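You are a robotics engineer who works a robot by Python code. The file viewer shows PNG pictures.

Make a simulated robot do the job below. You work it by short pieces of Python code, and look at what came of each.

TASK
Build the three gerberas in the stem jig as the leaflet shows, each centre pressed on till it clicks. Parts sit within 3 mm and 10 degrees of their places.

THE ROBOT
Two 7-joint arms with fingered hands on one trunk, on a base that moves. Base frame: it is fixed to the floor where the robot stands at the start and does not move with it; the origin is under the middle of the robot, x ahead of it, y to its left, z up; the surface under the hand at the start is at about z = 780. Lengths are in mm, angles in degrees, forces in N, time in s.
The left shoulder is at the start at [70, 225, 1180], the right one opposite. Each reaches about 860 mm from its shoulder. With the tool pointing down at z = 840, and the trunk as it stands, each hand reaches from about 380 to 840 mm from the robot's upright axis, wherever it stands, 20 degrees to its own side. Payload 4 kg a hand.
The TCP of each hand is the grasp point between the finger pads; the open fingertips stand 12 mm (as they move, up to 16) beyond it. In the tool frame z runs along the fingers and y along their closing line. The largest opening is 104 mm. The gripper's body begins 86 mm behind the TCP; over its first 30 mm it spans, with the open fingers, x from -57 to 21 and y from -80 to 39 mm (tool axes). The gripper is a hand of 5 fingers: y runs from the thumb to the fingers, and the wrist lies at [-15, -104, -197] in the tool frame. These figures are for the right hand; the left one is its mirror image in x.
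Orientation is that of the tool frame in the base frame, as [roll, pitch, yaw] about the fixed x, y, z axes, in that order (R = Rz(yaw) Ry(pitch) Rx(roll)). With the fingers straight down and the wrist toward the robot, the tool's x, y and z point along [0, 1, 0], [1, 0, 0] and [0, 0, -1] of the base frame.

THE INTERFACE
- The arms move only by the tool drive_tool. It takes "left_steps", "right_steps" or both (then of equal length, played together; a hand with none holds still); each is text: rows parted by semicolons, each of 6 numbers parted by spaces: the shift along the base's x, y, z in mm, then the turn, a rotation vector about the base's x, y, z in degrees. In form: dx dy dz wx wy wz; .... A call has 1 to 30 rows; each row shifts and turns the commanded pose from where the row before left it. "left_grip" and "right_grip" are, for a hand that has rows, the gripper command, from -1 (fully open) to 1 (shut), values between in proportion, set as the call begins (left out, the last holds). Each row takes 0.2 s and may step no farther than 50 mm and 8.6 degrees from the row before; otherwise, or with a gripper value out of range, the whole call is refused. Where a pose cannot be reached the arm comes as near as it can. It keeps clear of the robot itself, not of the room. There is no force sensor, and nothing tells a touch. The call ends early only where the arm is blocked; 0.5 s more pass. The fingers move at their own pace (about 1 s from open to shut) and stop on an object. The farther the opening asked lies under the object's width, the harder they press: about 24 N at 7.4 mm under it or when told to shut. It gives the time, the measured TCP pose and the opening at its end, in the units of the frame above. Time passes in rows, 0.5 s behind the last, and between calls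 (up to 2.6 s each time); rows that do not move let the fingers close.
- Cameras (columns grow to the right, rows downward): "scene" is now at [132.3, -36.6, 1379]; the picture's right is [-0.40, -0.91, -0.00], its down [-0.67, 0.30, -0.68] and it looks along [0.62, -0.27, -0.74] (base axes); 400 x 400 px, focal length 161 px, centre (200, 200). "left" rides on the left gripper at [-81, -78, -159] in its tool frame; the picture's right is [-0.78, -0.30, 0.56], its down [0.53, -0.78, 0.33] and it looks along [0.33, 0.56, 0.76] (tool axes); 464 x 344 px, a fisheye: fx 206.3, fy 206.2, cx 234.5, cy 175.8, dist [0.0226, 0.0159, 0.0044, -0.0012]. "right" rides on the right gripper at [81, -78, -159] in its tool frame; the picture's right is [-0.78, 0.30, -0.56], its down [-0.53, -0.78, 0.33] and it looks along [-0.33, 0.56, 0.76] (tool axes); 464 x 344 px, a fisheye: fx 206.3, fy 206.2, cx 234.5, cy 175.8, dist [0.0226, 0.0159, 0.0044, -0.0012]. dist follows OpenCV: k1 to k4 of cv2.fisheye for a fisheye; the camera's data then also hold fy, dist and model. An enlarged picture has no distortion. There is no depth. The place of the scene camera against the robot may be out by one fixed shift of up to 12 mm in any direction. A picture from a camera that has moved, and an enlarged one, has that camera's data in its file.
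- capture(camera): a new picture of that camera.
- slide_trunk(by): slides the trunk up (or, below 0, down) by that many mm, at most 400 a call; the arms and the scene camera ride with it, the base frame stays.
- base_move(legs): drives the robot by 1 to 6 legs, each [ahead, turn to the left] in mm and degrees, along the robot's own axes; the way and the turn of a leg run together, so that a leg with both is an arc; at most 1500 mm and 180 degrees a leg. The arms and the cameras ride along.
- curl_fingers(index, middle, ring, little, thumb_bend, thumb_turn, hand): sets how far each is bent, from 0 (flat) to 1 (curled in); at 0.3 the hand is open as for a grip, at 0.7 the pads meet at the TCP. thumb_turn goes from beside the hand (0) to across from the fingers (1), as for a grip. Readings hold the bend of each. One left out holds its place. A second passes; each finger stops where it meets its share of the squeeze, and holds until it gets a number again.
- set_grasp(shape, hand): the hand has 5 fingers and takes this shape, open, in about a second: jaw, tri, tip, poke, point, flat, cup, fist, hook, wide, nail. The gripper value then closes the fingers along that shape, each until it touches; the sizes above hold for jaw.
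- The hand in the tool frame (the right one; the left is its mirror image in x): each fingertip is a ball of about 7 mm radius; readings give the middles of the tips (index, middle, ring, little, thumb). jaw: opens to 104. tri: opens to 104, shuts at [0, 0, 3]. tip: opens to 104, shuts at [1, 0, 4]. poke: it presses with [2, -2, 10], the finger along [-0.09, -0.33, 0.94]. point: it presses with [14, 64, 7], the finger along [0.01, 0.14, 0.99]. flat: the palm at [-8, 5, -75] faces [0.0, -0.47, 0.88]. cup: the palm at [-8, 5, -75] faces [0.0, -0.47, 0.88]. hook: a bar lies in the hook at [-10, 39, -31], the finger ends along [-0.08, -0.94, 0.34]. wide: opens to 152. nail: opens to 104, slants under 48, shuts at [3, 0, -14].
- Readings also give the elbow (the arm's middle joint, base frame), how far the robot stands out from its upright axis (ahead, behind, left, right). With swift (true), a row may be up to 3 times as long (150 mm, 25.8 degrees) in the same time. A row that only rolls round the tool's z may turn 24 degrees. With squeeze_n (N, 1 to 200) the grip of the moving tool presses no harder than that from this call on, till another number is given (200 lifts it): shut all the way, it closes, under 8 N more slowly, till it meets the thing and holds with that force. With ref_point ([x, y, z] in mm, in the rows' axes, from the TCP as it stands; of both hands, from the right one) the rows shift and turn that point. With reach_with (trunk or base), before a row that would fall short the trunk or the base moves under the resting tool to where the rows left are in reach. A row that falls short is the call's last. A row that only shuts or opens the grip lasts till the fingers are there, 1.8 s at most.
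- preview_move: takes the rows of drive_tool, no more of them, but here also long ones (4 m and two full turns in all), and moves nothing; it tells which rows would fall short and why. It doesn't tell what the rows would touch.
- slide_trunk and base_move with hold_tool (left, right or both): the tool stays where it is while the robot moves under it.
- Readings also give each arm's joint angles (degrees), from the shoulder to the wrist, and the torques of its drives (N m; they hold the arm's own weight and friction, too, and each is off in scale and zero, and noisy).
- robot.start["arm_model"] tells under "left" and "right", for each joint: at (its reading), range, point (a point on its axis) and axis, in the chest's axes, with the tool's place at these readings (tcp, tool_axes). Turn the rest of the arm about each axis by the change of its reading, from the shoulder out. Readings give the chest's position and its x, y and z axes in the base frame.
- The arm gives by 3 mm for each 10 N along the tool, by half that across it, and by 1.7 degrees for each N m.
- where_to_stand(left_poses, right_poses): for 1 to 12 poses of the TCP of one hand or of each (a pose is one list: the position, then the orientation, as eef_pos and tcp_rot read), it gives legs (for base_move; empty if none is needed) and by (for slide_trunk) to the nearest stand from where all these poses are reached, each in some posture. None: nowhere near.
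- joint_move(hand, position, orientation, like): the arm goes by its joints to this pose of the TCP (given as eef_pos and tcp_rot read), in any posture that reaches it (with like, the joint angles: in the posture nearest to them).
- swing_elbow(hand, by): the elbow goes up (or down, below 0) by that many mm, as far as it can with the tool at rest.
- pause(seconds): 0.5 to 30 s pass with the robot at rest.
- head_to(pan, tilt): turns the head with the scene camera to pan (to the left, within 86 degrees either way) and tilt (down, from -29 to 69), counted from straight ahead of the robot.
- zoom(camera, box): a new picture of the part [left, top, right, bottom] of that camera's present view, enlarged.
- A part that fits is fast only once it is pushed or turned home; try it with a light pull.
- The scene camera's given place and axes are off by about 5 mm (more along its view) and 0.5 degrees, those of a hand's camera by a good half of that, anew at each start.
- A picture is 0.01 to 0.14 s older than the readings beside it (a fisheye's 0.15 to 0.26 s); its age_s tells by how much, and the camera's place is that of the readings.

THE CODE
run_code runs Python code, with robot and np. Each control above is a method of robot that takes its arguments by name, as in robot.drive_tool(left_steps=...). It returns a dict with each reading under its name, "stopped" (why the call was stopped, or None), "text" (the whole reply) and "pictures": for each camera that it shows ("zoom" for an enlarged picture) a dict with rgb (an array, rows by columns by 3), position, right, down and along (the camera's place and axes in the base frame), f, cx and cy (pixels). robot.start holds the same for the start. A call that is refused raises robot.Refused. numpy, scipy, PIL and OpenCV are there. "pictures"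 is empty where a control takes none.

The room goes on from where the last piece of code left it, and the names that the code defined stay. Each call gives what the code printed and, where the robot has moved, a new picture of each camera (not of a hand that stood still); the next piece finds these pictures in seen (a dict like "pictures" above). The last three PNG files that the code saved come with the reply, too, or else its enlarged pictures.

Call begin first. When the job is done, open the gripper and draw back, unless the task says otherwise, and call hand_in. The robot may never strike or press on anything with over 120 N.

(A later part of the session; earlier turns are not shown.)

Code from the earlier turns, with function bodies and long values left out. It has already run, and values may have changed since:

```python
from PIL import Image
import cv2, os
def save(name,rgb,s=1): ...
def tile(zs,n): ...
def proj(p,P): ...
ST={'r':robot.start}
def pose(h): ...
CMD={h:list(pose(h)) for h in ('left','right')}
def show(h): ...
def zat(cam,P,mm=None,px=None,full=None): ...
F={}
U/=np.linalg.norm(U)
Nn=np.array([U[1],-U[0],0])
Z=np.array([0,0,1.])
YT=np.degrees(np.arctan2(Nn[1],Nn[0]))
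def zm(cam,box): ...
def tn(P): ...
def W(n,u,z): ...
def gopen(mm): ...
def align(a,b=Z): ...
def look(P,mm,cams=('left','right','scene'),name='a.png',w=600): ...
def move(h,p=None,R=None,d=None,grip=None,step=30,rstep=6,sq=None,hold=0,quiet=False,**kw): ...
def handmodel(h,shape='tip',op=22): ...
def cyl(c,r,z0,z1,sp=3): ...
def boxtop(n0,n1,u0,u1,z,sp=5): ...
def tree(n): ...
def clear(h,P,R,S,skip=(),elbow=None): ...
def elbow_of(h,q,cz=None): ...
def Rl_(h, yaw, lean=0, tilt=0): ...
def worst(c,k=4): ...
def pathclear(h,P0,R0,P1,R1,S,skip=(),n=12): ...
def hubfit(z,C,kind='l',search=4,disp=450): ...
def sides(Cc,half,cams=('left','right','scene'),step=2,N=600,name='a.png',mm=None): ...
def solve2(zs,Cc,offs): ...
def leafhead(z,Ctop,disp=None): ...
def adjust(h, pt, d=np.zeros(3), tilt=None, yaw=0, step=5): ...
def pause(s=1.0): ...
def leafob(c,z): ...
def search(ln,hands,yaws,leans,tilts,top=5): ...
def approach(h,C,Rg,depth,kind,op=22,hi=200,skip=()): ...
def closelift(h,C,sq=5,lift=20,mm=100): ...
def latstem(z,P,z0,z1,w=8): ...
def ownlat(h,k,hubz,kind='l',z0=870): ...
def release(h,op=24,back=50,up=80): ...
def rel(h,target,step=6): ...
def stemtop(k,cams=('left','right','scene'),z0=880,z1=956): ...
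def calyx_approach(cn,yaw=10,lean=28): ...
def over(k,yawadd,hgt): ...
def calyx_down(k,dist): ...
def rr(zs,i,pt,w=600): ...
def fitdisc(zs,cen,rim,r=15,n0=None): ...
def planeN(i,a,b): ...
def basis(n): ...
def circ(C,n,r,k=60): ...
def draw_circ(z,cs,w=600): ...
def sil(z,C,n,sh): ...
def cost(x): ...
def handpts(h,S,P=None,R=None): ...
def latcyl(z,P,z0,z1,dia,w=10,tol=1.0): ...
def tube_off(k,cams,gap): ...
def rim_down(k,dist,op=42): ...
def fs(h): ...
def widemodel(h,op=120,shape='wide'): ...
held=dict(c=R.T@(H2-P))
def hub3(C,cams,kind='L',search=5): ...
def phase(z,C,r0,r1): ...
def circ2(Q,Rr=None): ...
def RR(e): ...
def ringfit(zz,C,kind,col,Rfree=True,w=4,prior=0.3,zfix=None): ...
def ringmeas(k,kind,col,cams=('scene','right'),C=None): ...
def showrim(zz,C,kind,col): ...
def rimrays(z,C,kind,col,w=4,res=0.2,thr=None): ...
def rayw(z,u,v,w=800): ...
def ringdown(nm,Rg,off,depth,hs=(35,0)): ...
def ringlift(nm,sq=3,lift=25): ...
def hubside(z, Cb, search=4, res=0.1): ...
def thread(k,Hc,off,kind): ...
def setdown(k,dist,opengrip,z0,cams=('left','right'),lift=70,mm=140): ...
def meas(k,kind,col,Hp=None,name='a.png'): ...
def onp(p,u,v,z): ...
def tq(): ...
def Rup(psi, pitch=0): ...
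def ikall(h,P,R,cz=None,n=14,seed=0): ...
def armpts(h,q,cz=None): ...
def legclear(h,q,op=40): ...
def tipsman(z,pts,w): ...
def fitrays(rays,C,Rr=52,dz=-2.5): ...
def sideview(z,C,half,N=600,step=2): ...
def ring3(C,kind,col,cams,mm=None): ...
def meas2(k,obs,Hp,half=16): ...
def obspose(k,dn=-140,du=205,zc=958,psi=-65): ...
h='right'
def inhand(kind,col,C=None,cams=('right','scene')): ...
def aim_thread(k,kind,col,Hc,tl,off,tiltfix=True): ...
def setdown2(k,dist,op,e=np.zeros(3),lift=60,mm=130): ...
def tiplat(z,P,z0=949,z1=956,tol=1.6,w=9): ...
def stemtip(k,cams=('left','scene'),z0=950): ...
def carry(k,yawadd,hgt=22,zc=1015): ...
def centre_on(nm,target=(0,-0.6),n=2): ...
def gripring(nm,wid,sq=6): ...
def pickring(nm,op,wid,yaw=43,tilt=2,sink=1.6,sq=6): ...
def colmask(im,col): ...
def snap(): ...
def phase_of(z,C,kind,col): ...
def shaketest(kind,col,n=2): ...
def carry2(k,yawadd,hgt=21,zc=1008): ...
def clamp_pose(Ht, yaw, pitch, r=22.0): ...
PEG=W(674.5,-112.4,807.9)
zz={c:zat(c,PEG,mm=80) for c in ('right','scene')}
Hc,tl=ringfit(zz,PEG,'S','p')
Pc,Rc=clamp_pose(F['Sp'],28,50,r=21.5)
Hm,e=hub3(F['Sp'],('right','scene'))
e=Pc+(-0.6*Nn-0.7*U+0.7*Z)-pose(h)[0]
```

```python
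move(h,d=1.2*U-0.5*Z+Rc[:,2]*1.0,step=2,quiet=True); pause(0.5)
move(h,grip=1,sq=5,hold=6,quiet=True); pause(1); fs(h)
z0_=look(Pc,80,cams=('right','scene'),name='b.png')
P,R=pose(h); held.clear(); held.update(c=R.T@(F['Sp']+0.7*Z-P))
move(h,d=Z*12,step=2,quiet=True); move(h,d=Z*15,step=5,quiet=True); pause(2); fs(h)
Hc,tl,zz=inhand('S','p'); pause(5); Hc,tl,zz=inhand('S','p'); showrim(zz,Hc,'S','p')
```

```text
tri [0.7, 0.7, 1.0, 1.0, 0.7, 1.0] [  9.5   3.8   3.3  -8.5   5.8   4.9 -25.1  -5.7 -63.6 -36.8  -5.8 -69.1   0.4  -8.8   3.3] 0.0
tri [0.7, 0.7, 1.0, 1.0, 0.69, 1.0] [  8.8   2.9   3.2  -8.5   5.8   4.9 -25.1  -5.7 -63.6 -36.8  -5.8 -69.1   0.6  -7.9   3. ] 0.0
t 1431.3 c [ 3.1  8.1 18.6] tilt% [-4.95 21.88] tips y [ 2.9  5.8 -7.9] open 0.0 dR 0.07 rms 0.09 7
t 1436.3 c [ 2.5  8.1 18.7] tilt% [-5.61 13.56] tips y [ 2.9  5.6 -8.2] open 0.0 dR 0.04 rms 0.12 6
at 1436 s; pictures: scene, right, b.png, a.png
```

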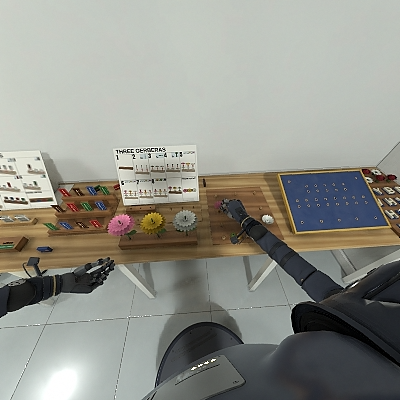

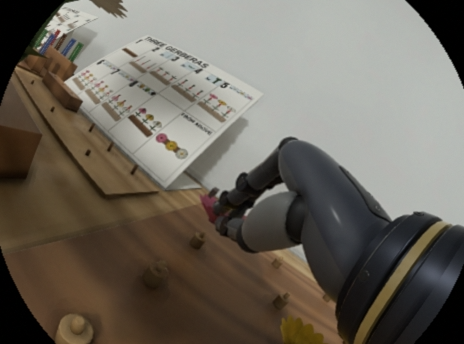

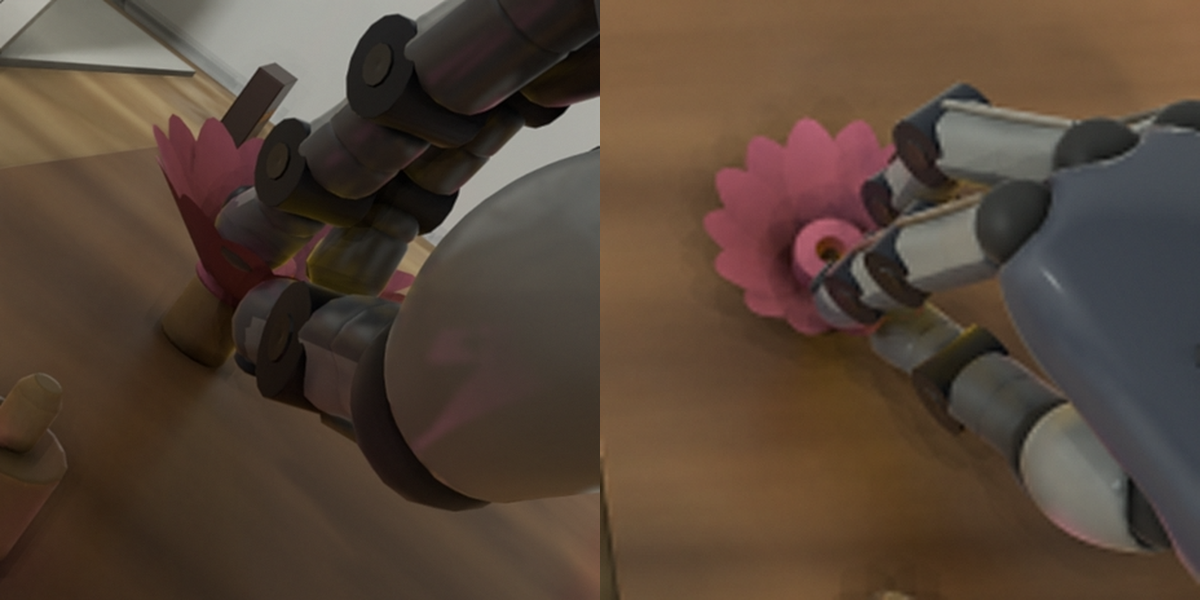

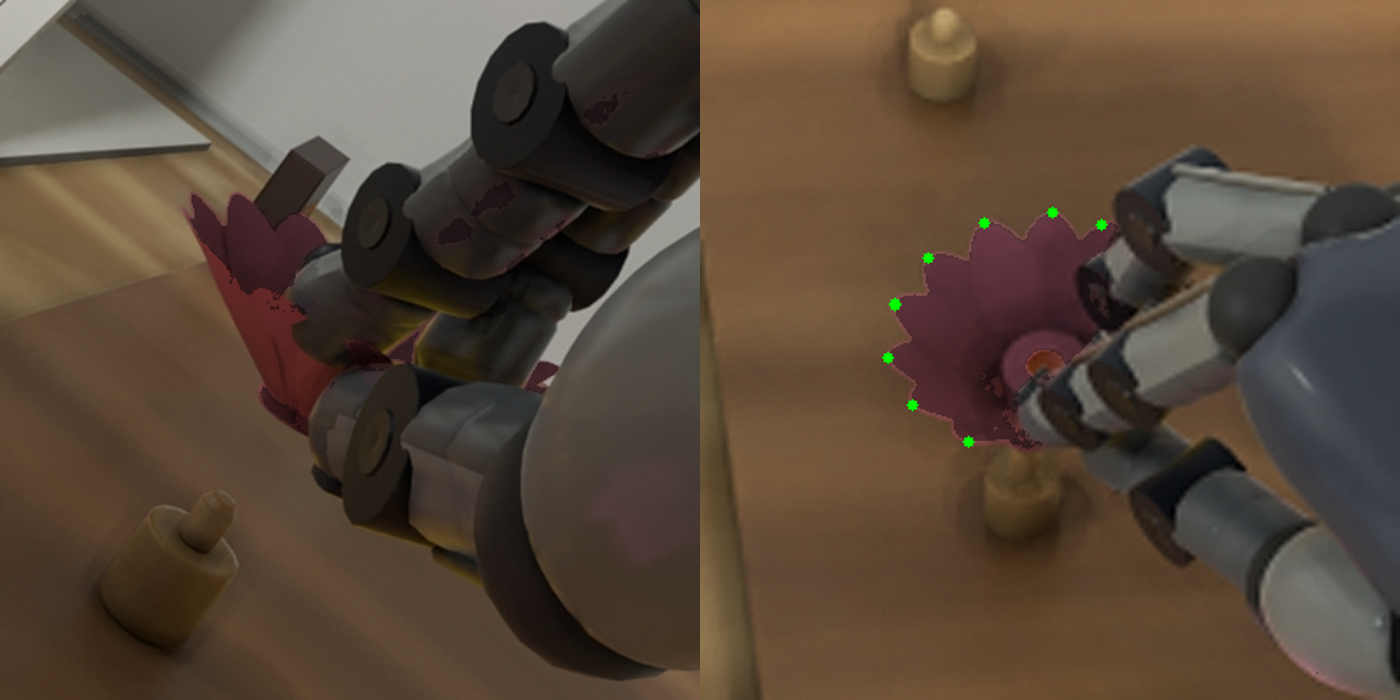

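```python
move(h,d=Z*8+Nn*40-U*30,step=8,quiet=True)
def shake(n=2,box=(170,170,270,270),wait=6):
    ims=[]
    def snap():
        z=zm(h,list(box)); ims.append(np.array(Image.fromarray(z['rgb']).resize((450,450)))); fs(h)
    pause(0.5); snap(); pause(wait); snap()
    for i in range(n):
        for d in (Z,U,Nn): move(h,d=d*25,step=25,quiet=True); move(h,d=-d*25,step=25,quiet=True)
        pause(0.5); snap()
    save('b.png',tile(ims,len(ims)))
shake()
Hc,tl,zz=inhand('S','p'); showrim(zz,Hc,'S','p')
```

```text
tri [0.69, 0.7, 1.0, 1.0, 0.7, 1.0] [  8.8   2.9   3.2  -8.3   6.8   3.8 -25.1  -5.7 -63.6 -36.8  -5.8 -69.1   0.2  -8.2   3.2] 0.0
tri [0.69, 0.7, 1.0, 1.0, 0.7, 1.0] [  8.8   2.9   3.2  -7.9   6.1   4.3 -25.1  -5.7 -63.6 -36.8  -5.8 -69.1   0.2  -8.2   3.2] 0.0
tri [0.69, 0.7, 1.0, 1.0, 0.7, 1.0] [  8.6   1.6   4.7  -9.    5.7   4.3 -25.1  -5.7 -63.6 -36.8  -5.8 -69.1  -0.1  -9.1   3.7] 0.0
tri [0.68, 0.7, 1.0, 1.0, 0.7, 1.0] [  8.7   3.5   3.9  -9.    5.7   4.3 -25.1  -5.7 -63.6 -36.8  -5.8 -69.1   0.   -8.5   3.9] 0.0
t 1455.1 c [ 2.1 10.4 21.3] tilt% [-0.24  0.6 ] tips y [ 3.5  5.7 -8.5] open 0.0 dR 0.00 rms 0.00 1
at 1455 s; pictures: scene, right, left, b.png, a.png
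```

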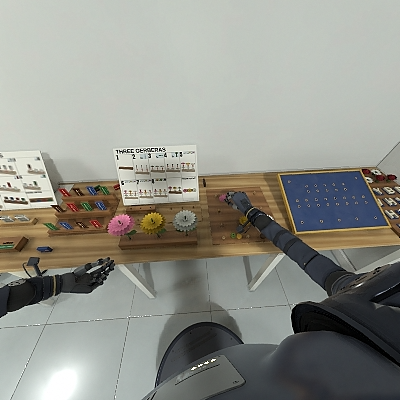

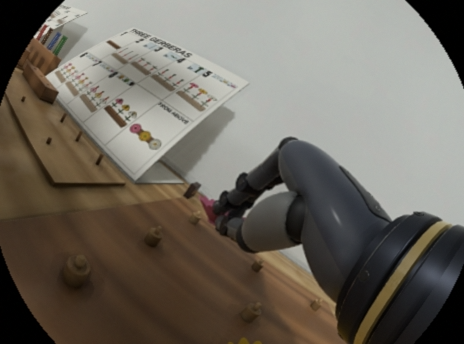

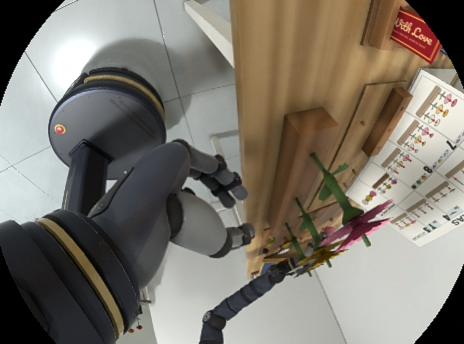

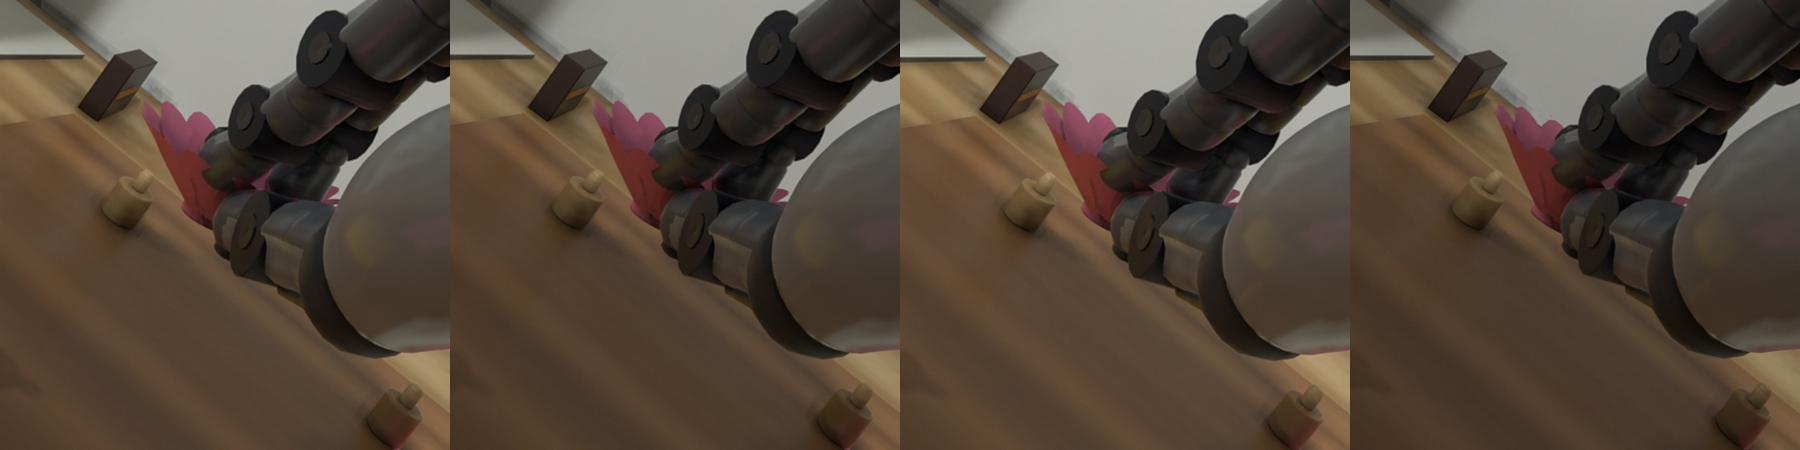

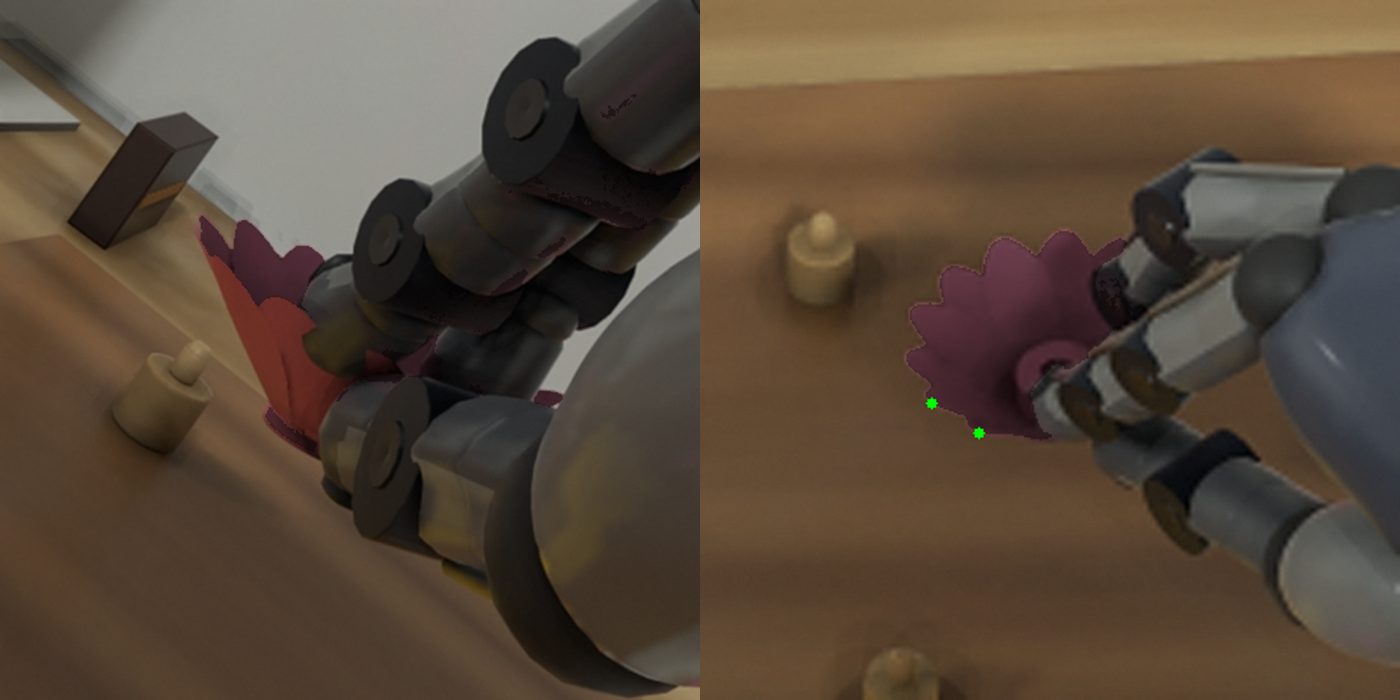

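```python
rr_=tipsman(zz['right'],[(201,216),(243,221),(293,247),(271,298)],700)
rs_=tipsman(zz['scene'],[(279,433),(232,403),(206,357),(212,308),(245,268),(301,238),(366,230),(425,241)],700)
P,R=pose(h); C=P+R@[2,10,21]
Cc_,nn_,e_=fitrays(rr_+rs_,C,28,9.9); print(tn(Cc_),R.T@(Cc_-P),tn(nn_),e_)
ims=[]
for c in ('right','scene'):
    z=zz[c]; im=z['rgb'].copy(); n_=nn_/np.linalg.norm(nn_); B=align(n_)
    for r_,dz_ in ((8,0),(8,-9),(28,9.9)):
        for t in np.radians(np.arange(0,360,15)):
            cv2.circle(im,tuple(int(x) for x in proj(z,Cc_+B@[r_*np.cos(t),r_*np.sin(t),dz_])),1,(0,255,0),-1)
    ims.append(np.array(Image.fromarray(im).resize((700,700))))
save('a.png',tile(ims,2))
```

```text
[ 716.3  -145.15  835.83] [-3.06  4.62 26.1 ] [0.06 0.13 1.  ] [-0.2  3.1 -1.1 -0.1  1.   0.3 -0.2 -0.2 -0.1  0.5  0.4 -0.1]
at 1455 s; pictures: a.png
```

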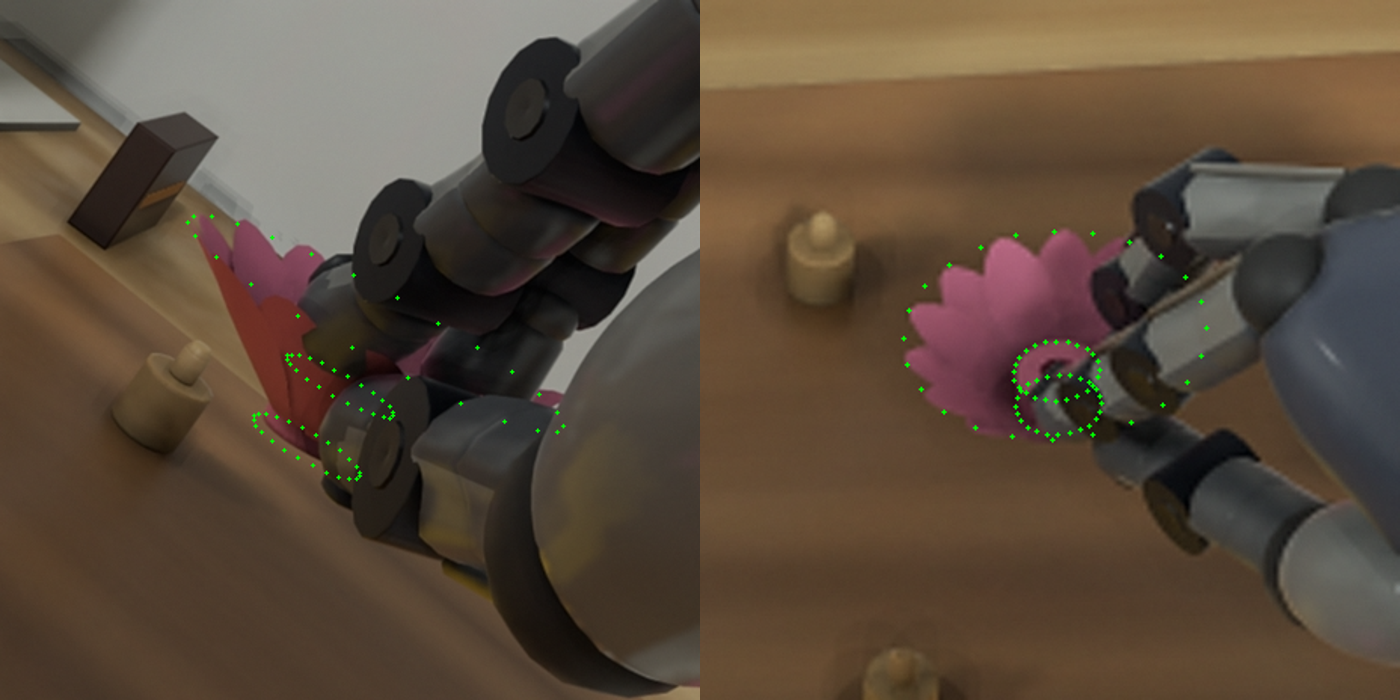

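```python
PEGb=PEG-0.6*Nn-0.7*U-Z*9     # hub bottom when seated
n_=nn_/np.linalg.norm(nn_); Hb=Cc_-9*n_+0.5*(-U)
P,R=pose(h); held['b']=R.T@(Hb-P)
adjust(h,Hb,d=(PEGb+Z*12-Hb),tilt=nn_*[1,1,0],step=8)
zs=sides(PEGb+Z*10,22,cams=('right','scene','left'),step=2,N=600)
```

```text
right ex [ 0.12 -0.99] elev 14 dist 218
scene ex [-0.23 -0.97] elev 50 dist 845
left ex [-0.91 -0.42] elev 12 dist 708
at 1458 s; pictures: scene, right, left, a.png
```

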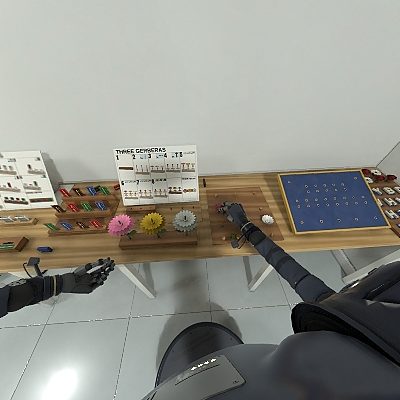

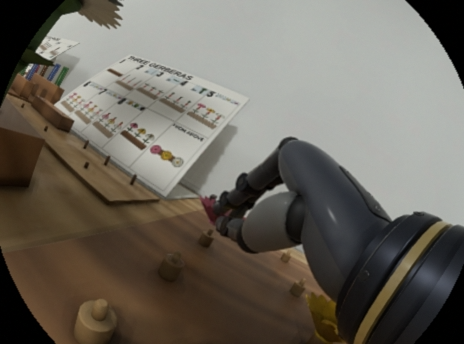

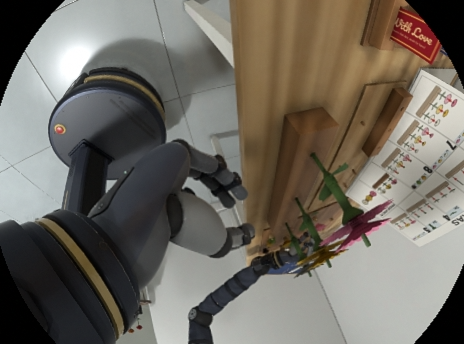

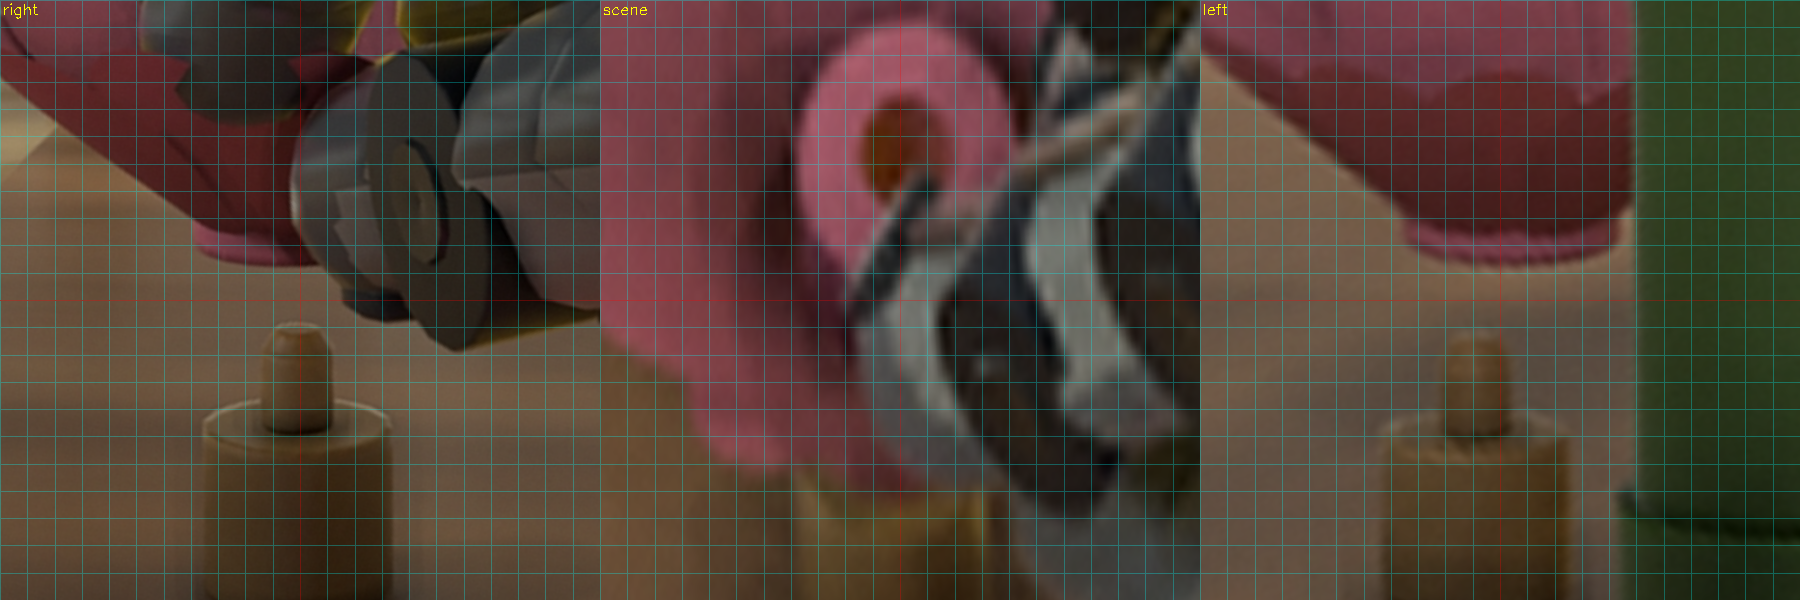

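```python
move(h,d=2.7*Nn+0.6*U-Z*3,step=2,quiet=True); move(h,d=-Z*10,step=2,quiet=True); pause(0.5)
move(h,grip=gopen(18),hold=3,quiet=True); pause(0.6); show(h)
zs=sides(PEGb+Z*8,28,cams=('right','scene','left'),step=2,N=600)
P,R=pose(h); print('hub top in tool',R.T@(PEGb+Z*9.7-P), 'target',Rc.T@(F['Sp']-Pc))
```

```text
right t 1462.9 pos [ 569.9 -338.9  818. ] err [-1.43 -2.25 -1.21] rerr [-0.02  0.34 -0.43] open 17.6 q [-4. 26. -6. 74.  5. 26. 26.]
right ex [ 0.11 -0.99] elev 12 dist 213
scene ex [-0.23 -0.97] elev 50 dist 846
left ex [-0.91 -0.42] elev 12 dist 708
hub top in tool [-3.29  5.53 24.85] target [-0.    9.74 23.07]
at 1463 s; pictures: scene, right, left, a.png
```

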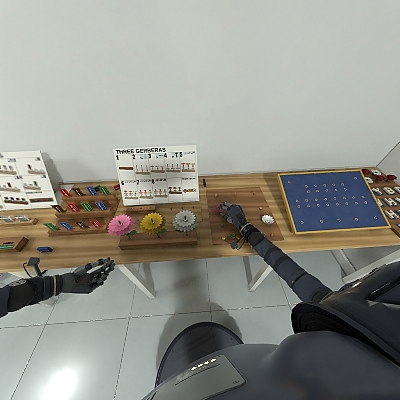

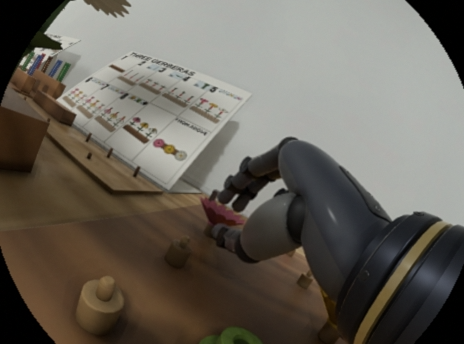

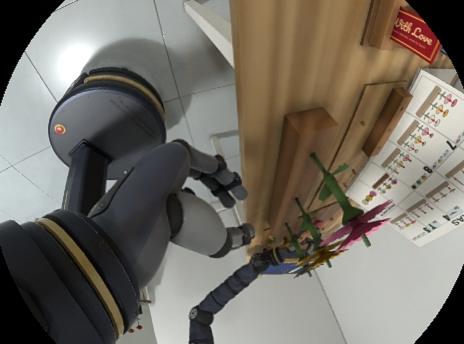

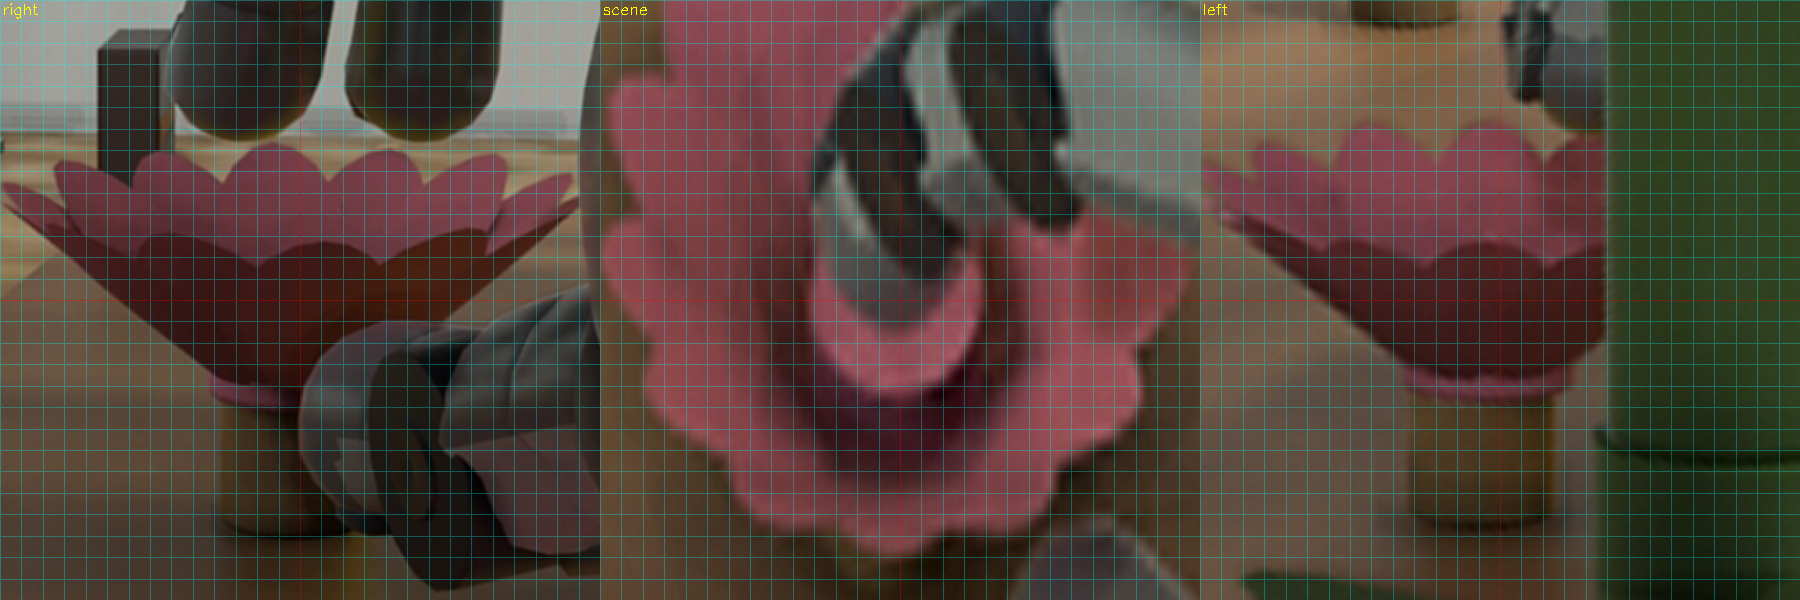

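```python
print(pose('right'))
print(CMD)
```

```text
(array([ 569.9, -338.9,  818. ]), array([[-0.13,  0.56,  0.82],
       [ 0.99,  0.  ,  0.16],
       [ 0.09,  0.83, -0.55]]))
{'left': [array([490.7 , 175.67, 880.  ]), array([[-0.98,  0.  ,  0.21],
       [-0.21,  0.  , -0.98],
       [ 0.  , -1.  ,  0.  ]])], 'right': [array([ 571.33, -336.65,  819.21]), array([[-0.14,  0.55,  0.82],
       [ 0.99,  0.01,  0.17],
       [ 0.09,  0.83, -0.55]])]}
at 1463 s; pictures: none, as the robot has not moved
```

```python
zs=look(F['Sp'],110,name='a.png')
fs(h)
Pc,Rc=clamp_pose(F['Sp'],28,50,17.5)
P,R=pose(h)
print(Pc,P,Rc,R, R.T@(F['Sp']-P), Rc.T@(F['Sp']-Pc))
print(YT,Nn,U)
```

```text
tri [0.63, 0.63, 0.95, 0.96, 0.63, 1.0] [  7.9  16.3   4.2  -9.6  17.3   4.4 -25.   -6.9 -56.6 -35.9  -7.7 -60.8   0.6 -16.8   3.7] 17.6
[ 574.83 -340.45  811.87] [ 569.9 -338.9  818. ] [[-0.14  0.64  0.76]
 [ 0.99  0.09  0.1 ]
 [ 0.    0.77 -0.64]] [[-0.13  0.56  0.82]
 [ 0.99  0.    0.16]
 [ 0.09  0.83 -0.55]] [-3.02  5.4  25.97] [-0.    9.77 17.83]
-20.13609267143129 [ 0.94 -0.34  0.  ] [0.34 0.94 0.  ]
at 1463 s; pictures: a.png
```

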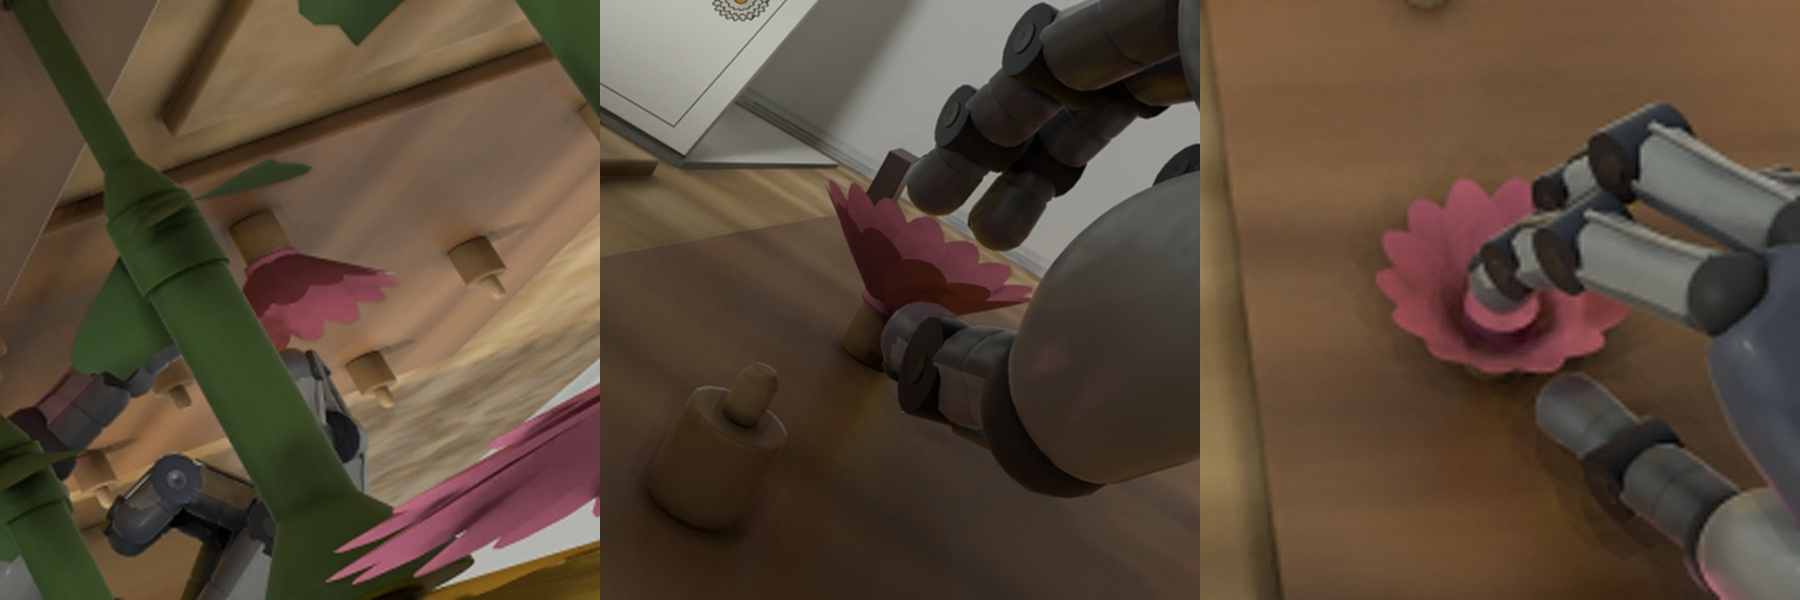

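```python
Ht=F['Sp']+W(-0.6,-0.7,0)-W(0,0,0)
Pc,Rc=clamp_pose(Ht,28,50,18.0)
move(h,Pc-Rc@[0,0,7],Rc,step=3,rstep=2,quiet=True); pause(0.6); show(h)
rel(h,Pc,step=2); pause(0.5); show(h); fs(h); tq()
P,R=pose(h); print(R.T@(Ht-P))
zs=look(Ht,80,name='a.png')
```

```text
right t 1464.8 pos [ 567.6 -343.5  816.1] err [-0.62 -1.79 -0.7 ] rerr [ 0.18  0.13 -0.16] open 17.6 q [-5. 29. -7. 80.  4. 16. 25.]
right miss [ 0.13 -0.73 -2.5 ]
right t 1466.9 pos [ 573.3 -341.8  809.8] err [-0.85 -2.62 -3.19] rerr [ 0.18  0.13 -0.16] open 17.6 q [-4. 28. -7. 78.  4. 16. 24.]
tri [0.63, 0.63, 0.95, 0.96, 0.63, 1.0] [  7.9  16.3   4.2  -9.6  17.3   4.4 -25.   -6.9 -56.6 -35.9  -7.7 -60.8   0.6 -16.8   3.7] 17.6
[5.62 4.77 2.54 8.79 0.13 1.1  0.05] [ 573.3 -341.8  809.8] [  7.9  16.3   4.2   0.6 -16.8   3.7]
[ 0.84 11.93 17.12]
at 1467 s; pictures: scene, right, left, a.png
```

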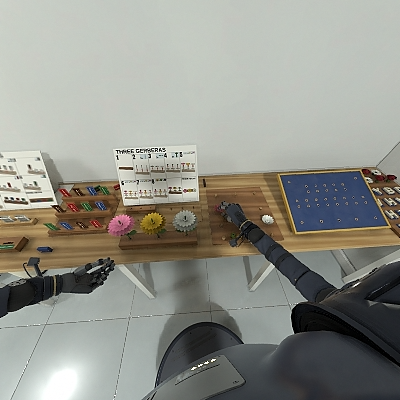

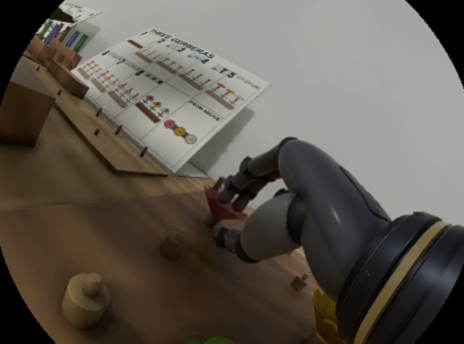

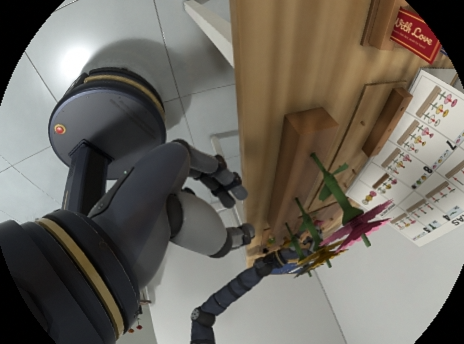

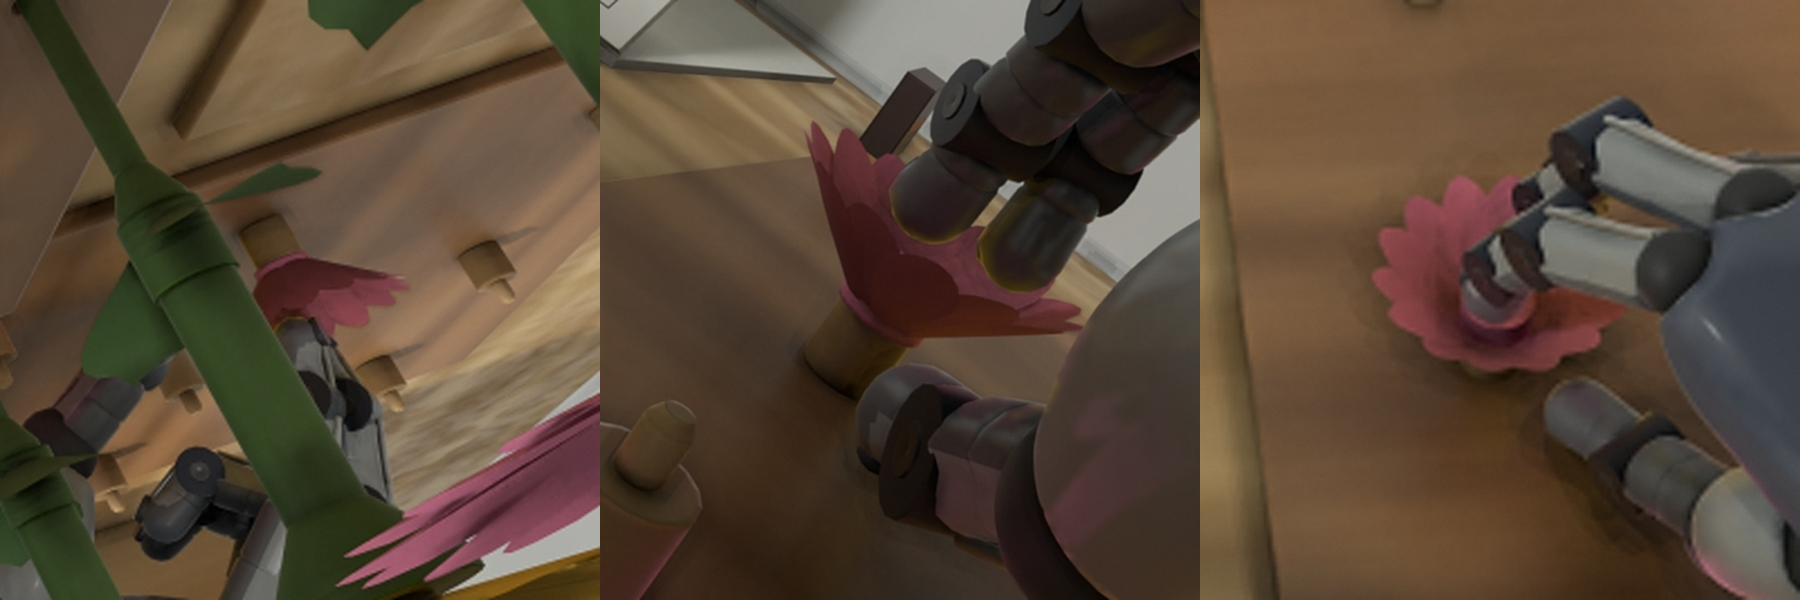

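```python
rel(h,Pc,step=2); pause(0.5); show(h); tq()
P,R=pose(h); print(R.T@(Ht-P), ST['r']['chest_position'] if 'chest_position' in ST['r'] else [k for k in ST['r'].keys()])
Hc,tl,zz=inhand('S','p',Ht)
zs=look(Ht,80,name='a.png')
```

```text
right miss [0.66 0.43 0.6 ]
right t 1468.9 pos [ 574.3 -340.8  812.9] err [-0.08 -2.44 -2.59] rerr [ 0.18  0.13 -0.16] open 17.6 q [-4. 28. -7. 79.  4. 16. 24.]
[6.   4.29 2.51 8.97 0.1  1.15 0.07] [ 574.3 -340.8  812.9] [  7.9  16.3   4.2   0.6 -16.8   3.7]
[-0.03  8.83 18.25] ['stopped', 'text', 't', 'left_eef_pos', 'left_tcp_rot', 'left_opening', 'left_shape', 'left_bend', 'left_fingertips', 'left_joint angles', 'left_joint torques', 'left_elbow', 'right_eef_pos', 'right_tcp_rot', 'right_opening', 'right_shape', 'right_bend', 'right_fingertips', 'right_joint angles', 'right_joint torques', 'right_elbow', 'trunk travel left (down, up)', 'robot x, y, heading', 'stands out', 'chest position', 'chest axes', 'head pan, tilt', 'pictures']
t 1468.9 c [-0.2  8.9 19.5] tilt% [2.22 1.36] tips y [ 16.3  17.3 -16.8] open 17.6 dR -0.79 rms 0.07 6
at 1469 s; pictures: scene, a.png
```

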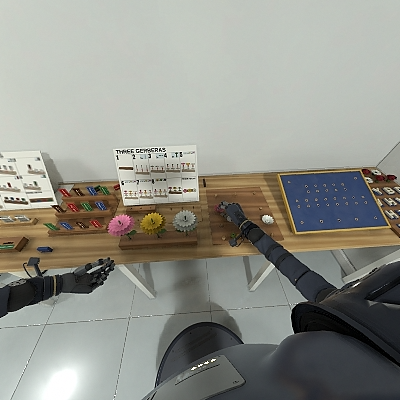

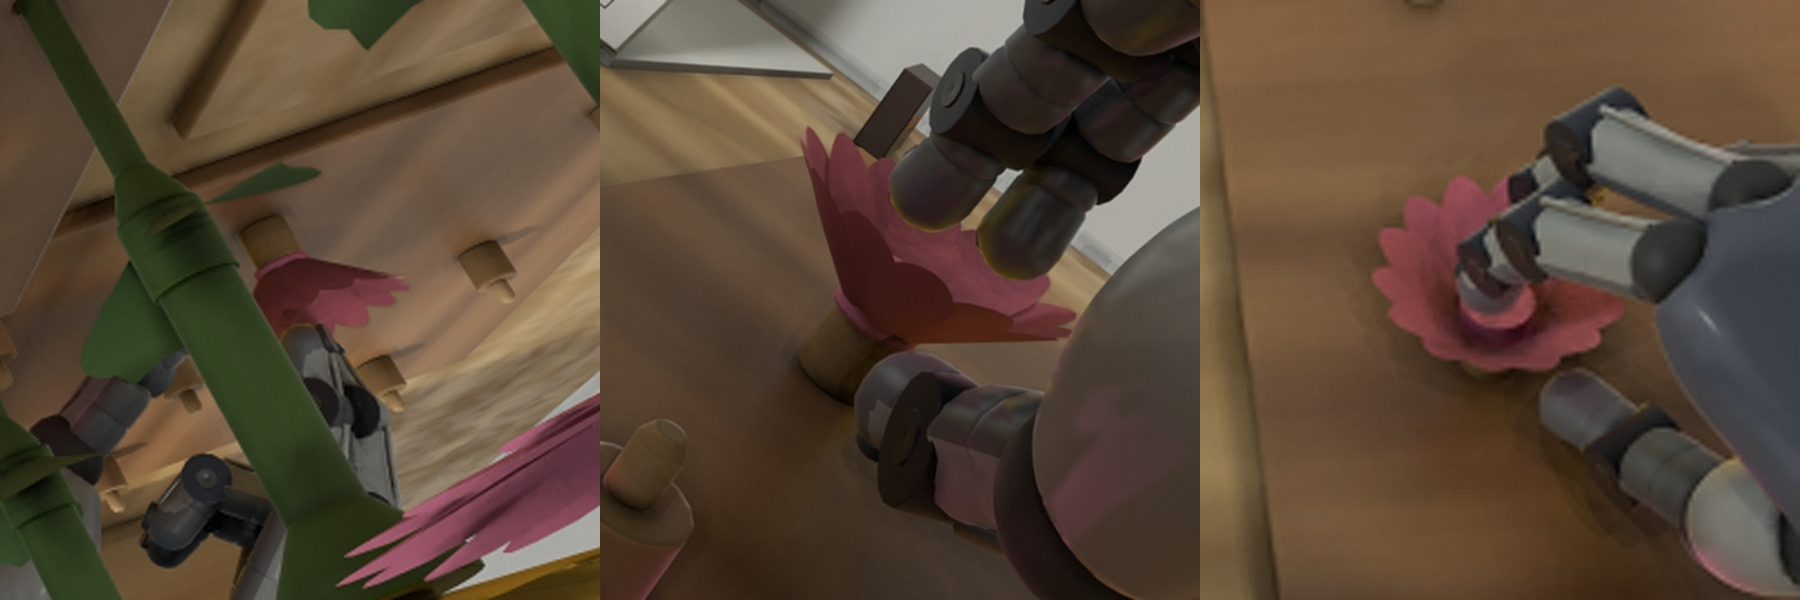

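```python
move(h,d=R@[0,-0.5,1.0],step=1,quiet=True); pause(0.5)
move(h,grip=1,sq=5,hold=8,quiet=True); pause(1.0); fs(h); tq()
Hc,tl,zz=inhand('S','p',Ht)
zs=look(Ht,80,name='a.png')
```

```text
tri [0.69, 0.7, 1.0, 1.0, 0.69, 1.0] [  9.6   3.9   5.3  -9.6   6.6   4.5 -24.8  -6.1 -63.9 -37.5  -6.8 -68.8  -0.2  -9.1   3.4] 0.0
[4.85 4.22 2.08 7.55 0.03 0.71 0.01] [ 575.2 -340.8  813.4] [ 9.6  3.9  5.3 -0.2 -9.1  3.4]
t 1473.7 c [ 0.8  7.4 17.4] tilt% [-8.12  0.5 ] tips y [ 3.9  6.6 -9.1] open 0.0 dR -0.01 rms 0.11 5
at 1474 s; pictures: scene, right, left, a.png
```

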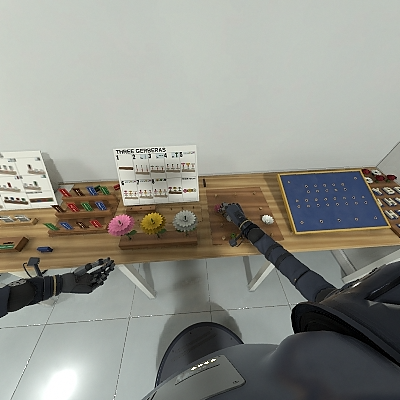

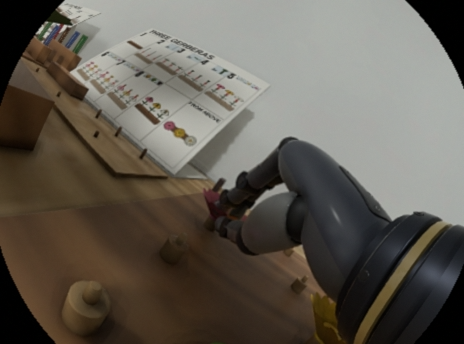

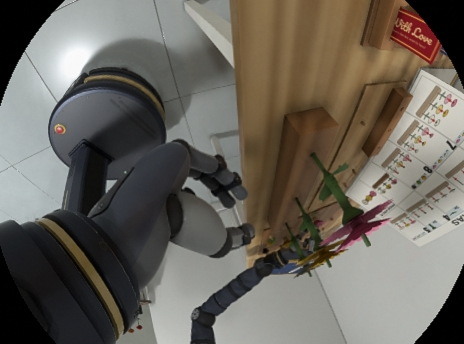

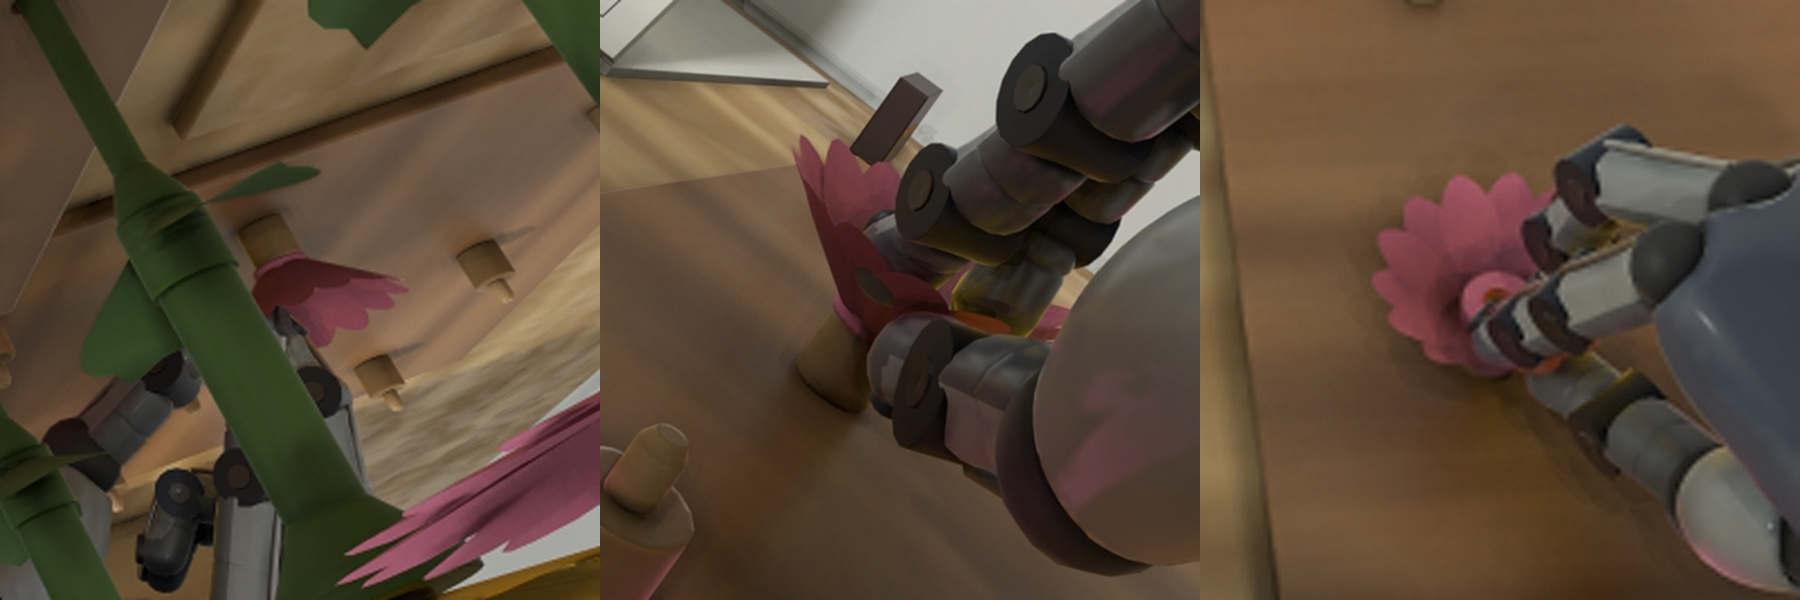

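```python
move(h,d=Z*3,step=1,quiet=True); pause(0.6); fs(h); tq()
Hc,tl,zz=inhand('S','p',Ht+Z*2)
move(h,d=Z*12,step=2,quiet=True); pause(0.8); fs(h); tq()
Hc,tl,zz=inhand('S','p',Ht+Z*14)
P,R=pose(h); held['c']=R.T@(Hc-P)
zs=look(Hc,80,name='a.png')
pause(5); Hc,tl,zz=inhand('S','p'); fs(h)
zs=look(Hc,80,name='b.png')
```

```text
tri [0.69, 0.7, 1.0, 1.0, 0.69, 1.0] [  9.2   2.4   5.1  -9.6   6.6   4.5 -24.8  -6.1 -63.9 -37.5  -6.8 -68.8  -0.2  -9.1   3.4] 0.0
[5.51 4.78 2.48 9.66 0.12 1.17 0.09] [ 574.9 -342.1  815. ] [ 9.2  2.4  5.1 -0.2 -9.1  3.4]
t 1475.1 c [ 2.5  8.  17.4] tilt% [2.67 8.22] tips y [ 2.4  6.6 -9.1] open 0.0 dR 0.01 rms 0.13 8
tri [0.69, 0.7, 1.0, 1.0, 0.69, 1.0] [  8.6   3.2   4.1  -9.6   6.6   4.5 -24.8  -6.1 -63.9 -37.5  -6.8 -68.8  -0.2  -9.1   3.4] 0.0
[5.4  4.83 2.63 9.01 0.13 1.19 0.04] [ 575.5 -340.7  826.9] [ 8.6  3.2  4.1 -0.2 -9.1  3.4]
t 1477.3 c [ 2.   7.4 16.5] tilt% [-1.87  6.57] tips y [ 3.2  6.6 -9.1] open 0.0 dR 0.01 rms 0.12 8
t 1482.3 c [ 0.3  8.8 18.1] tilt% [ 9.74 13.56] tips y [ 3.2  6.2 -9.1] open 0.0 dR -0.12 rms 0.29 7
tri [0.69, 0.7, 1.0, 1.0, 0.69, 1.0] [  8.6   3.2   4.1  -8.3   6.2   4.3 -24.7  -4.5 -63.4 -37.5  -6.8 -68.8  -0.2  -9.1   3.4] 0.0
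at 1482 s; pictures: scene, right, left, a.png, b.png
```

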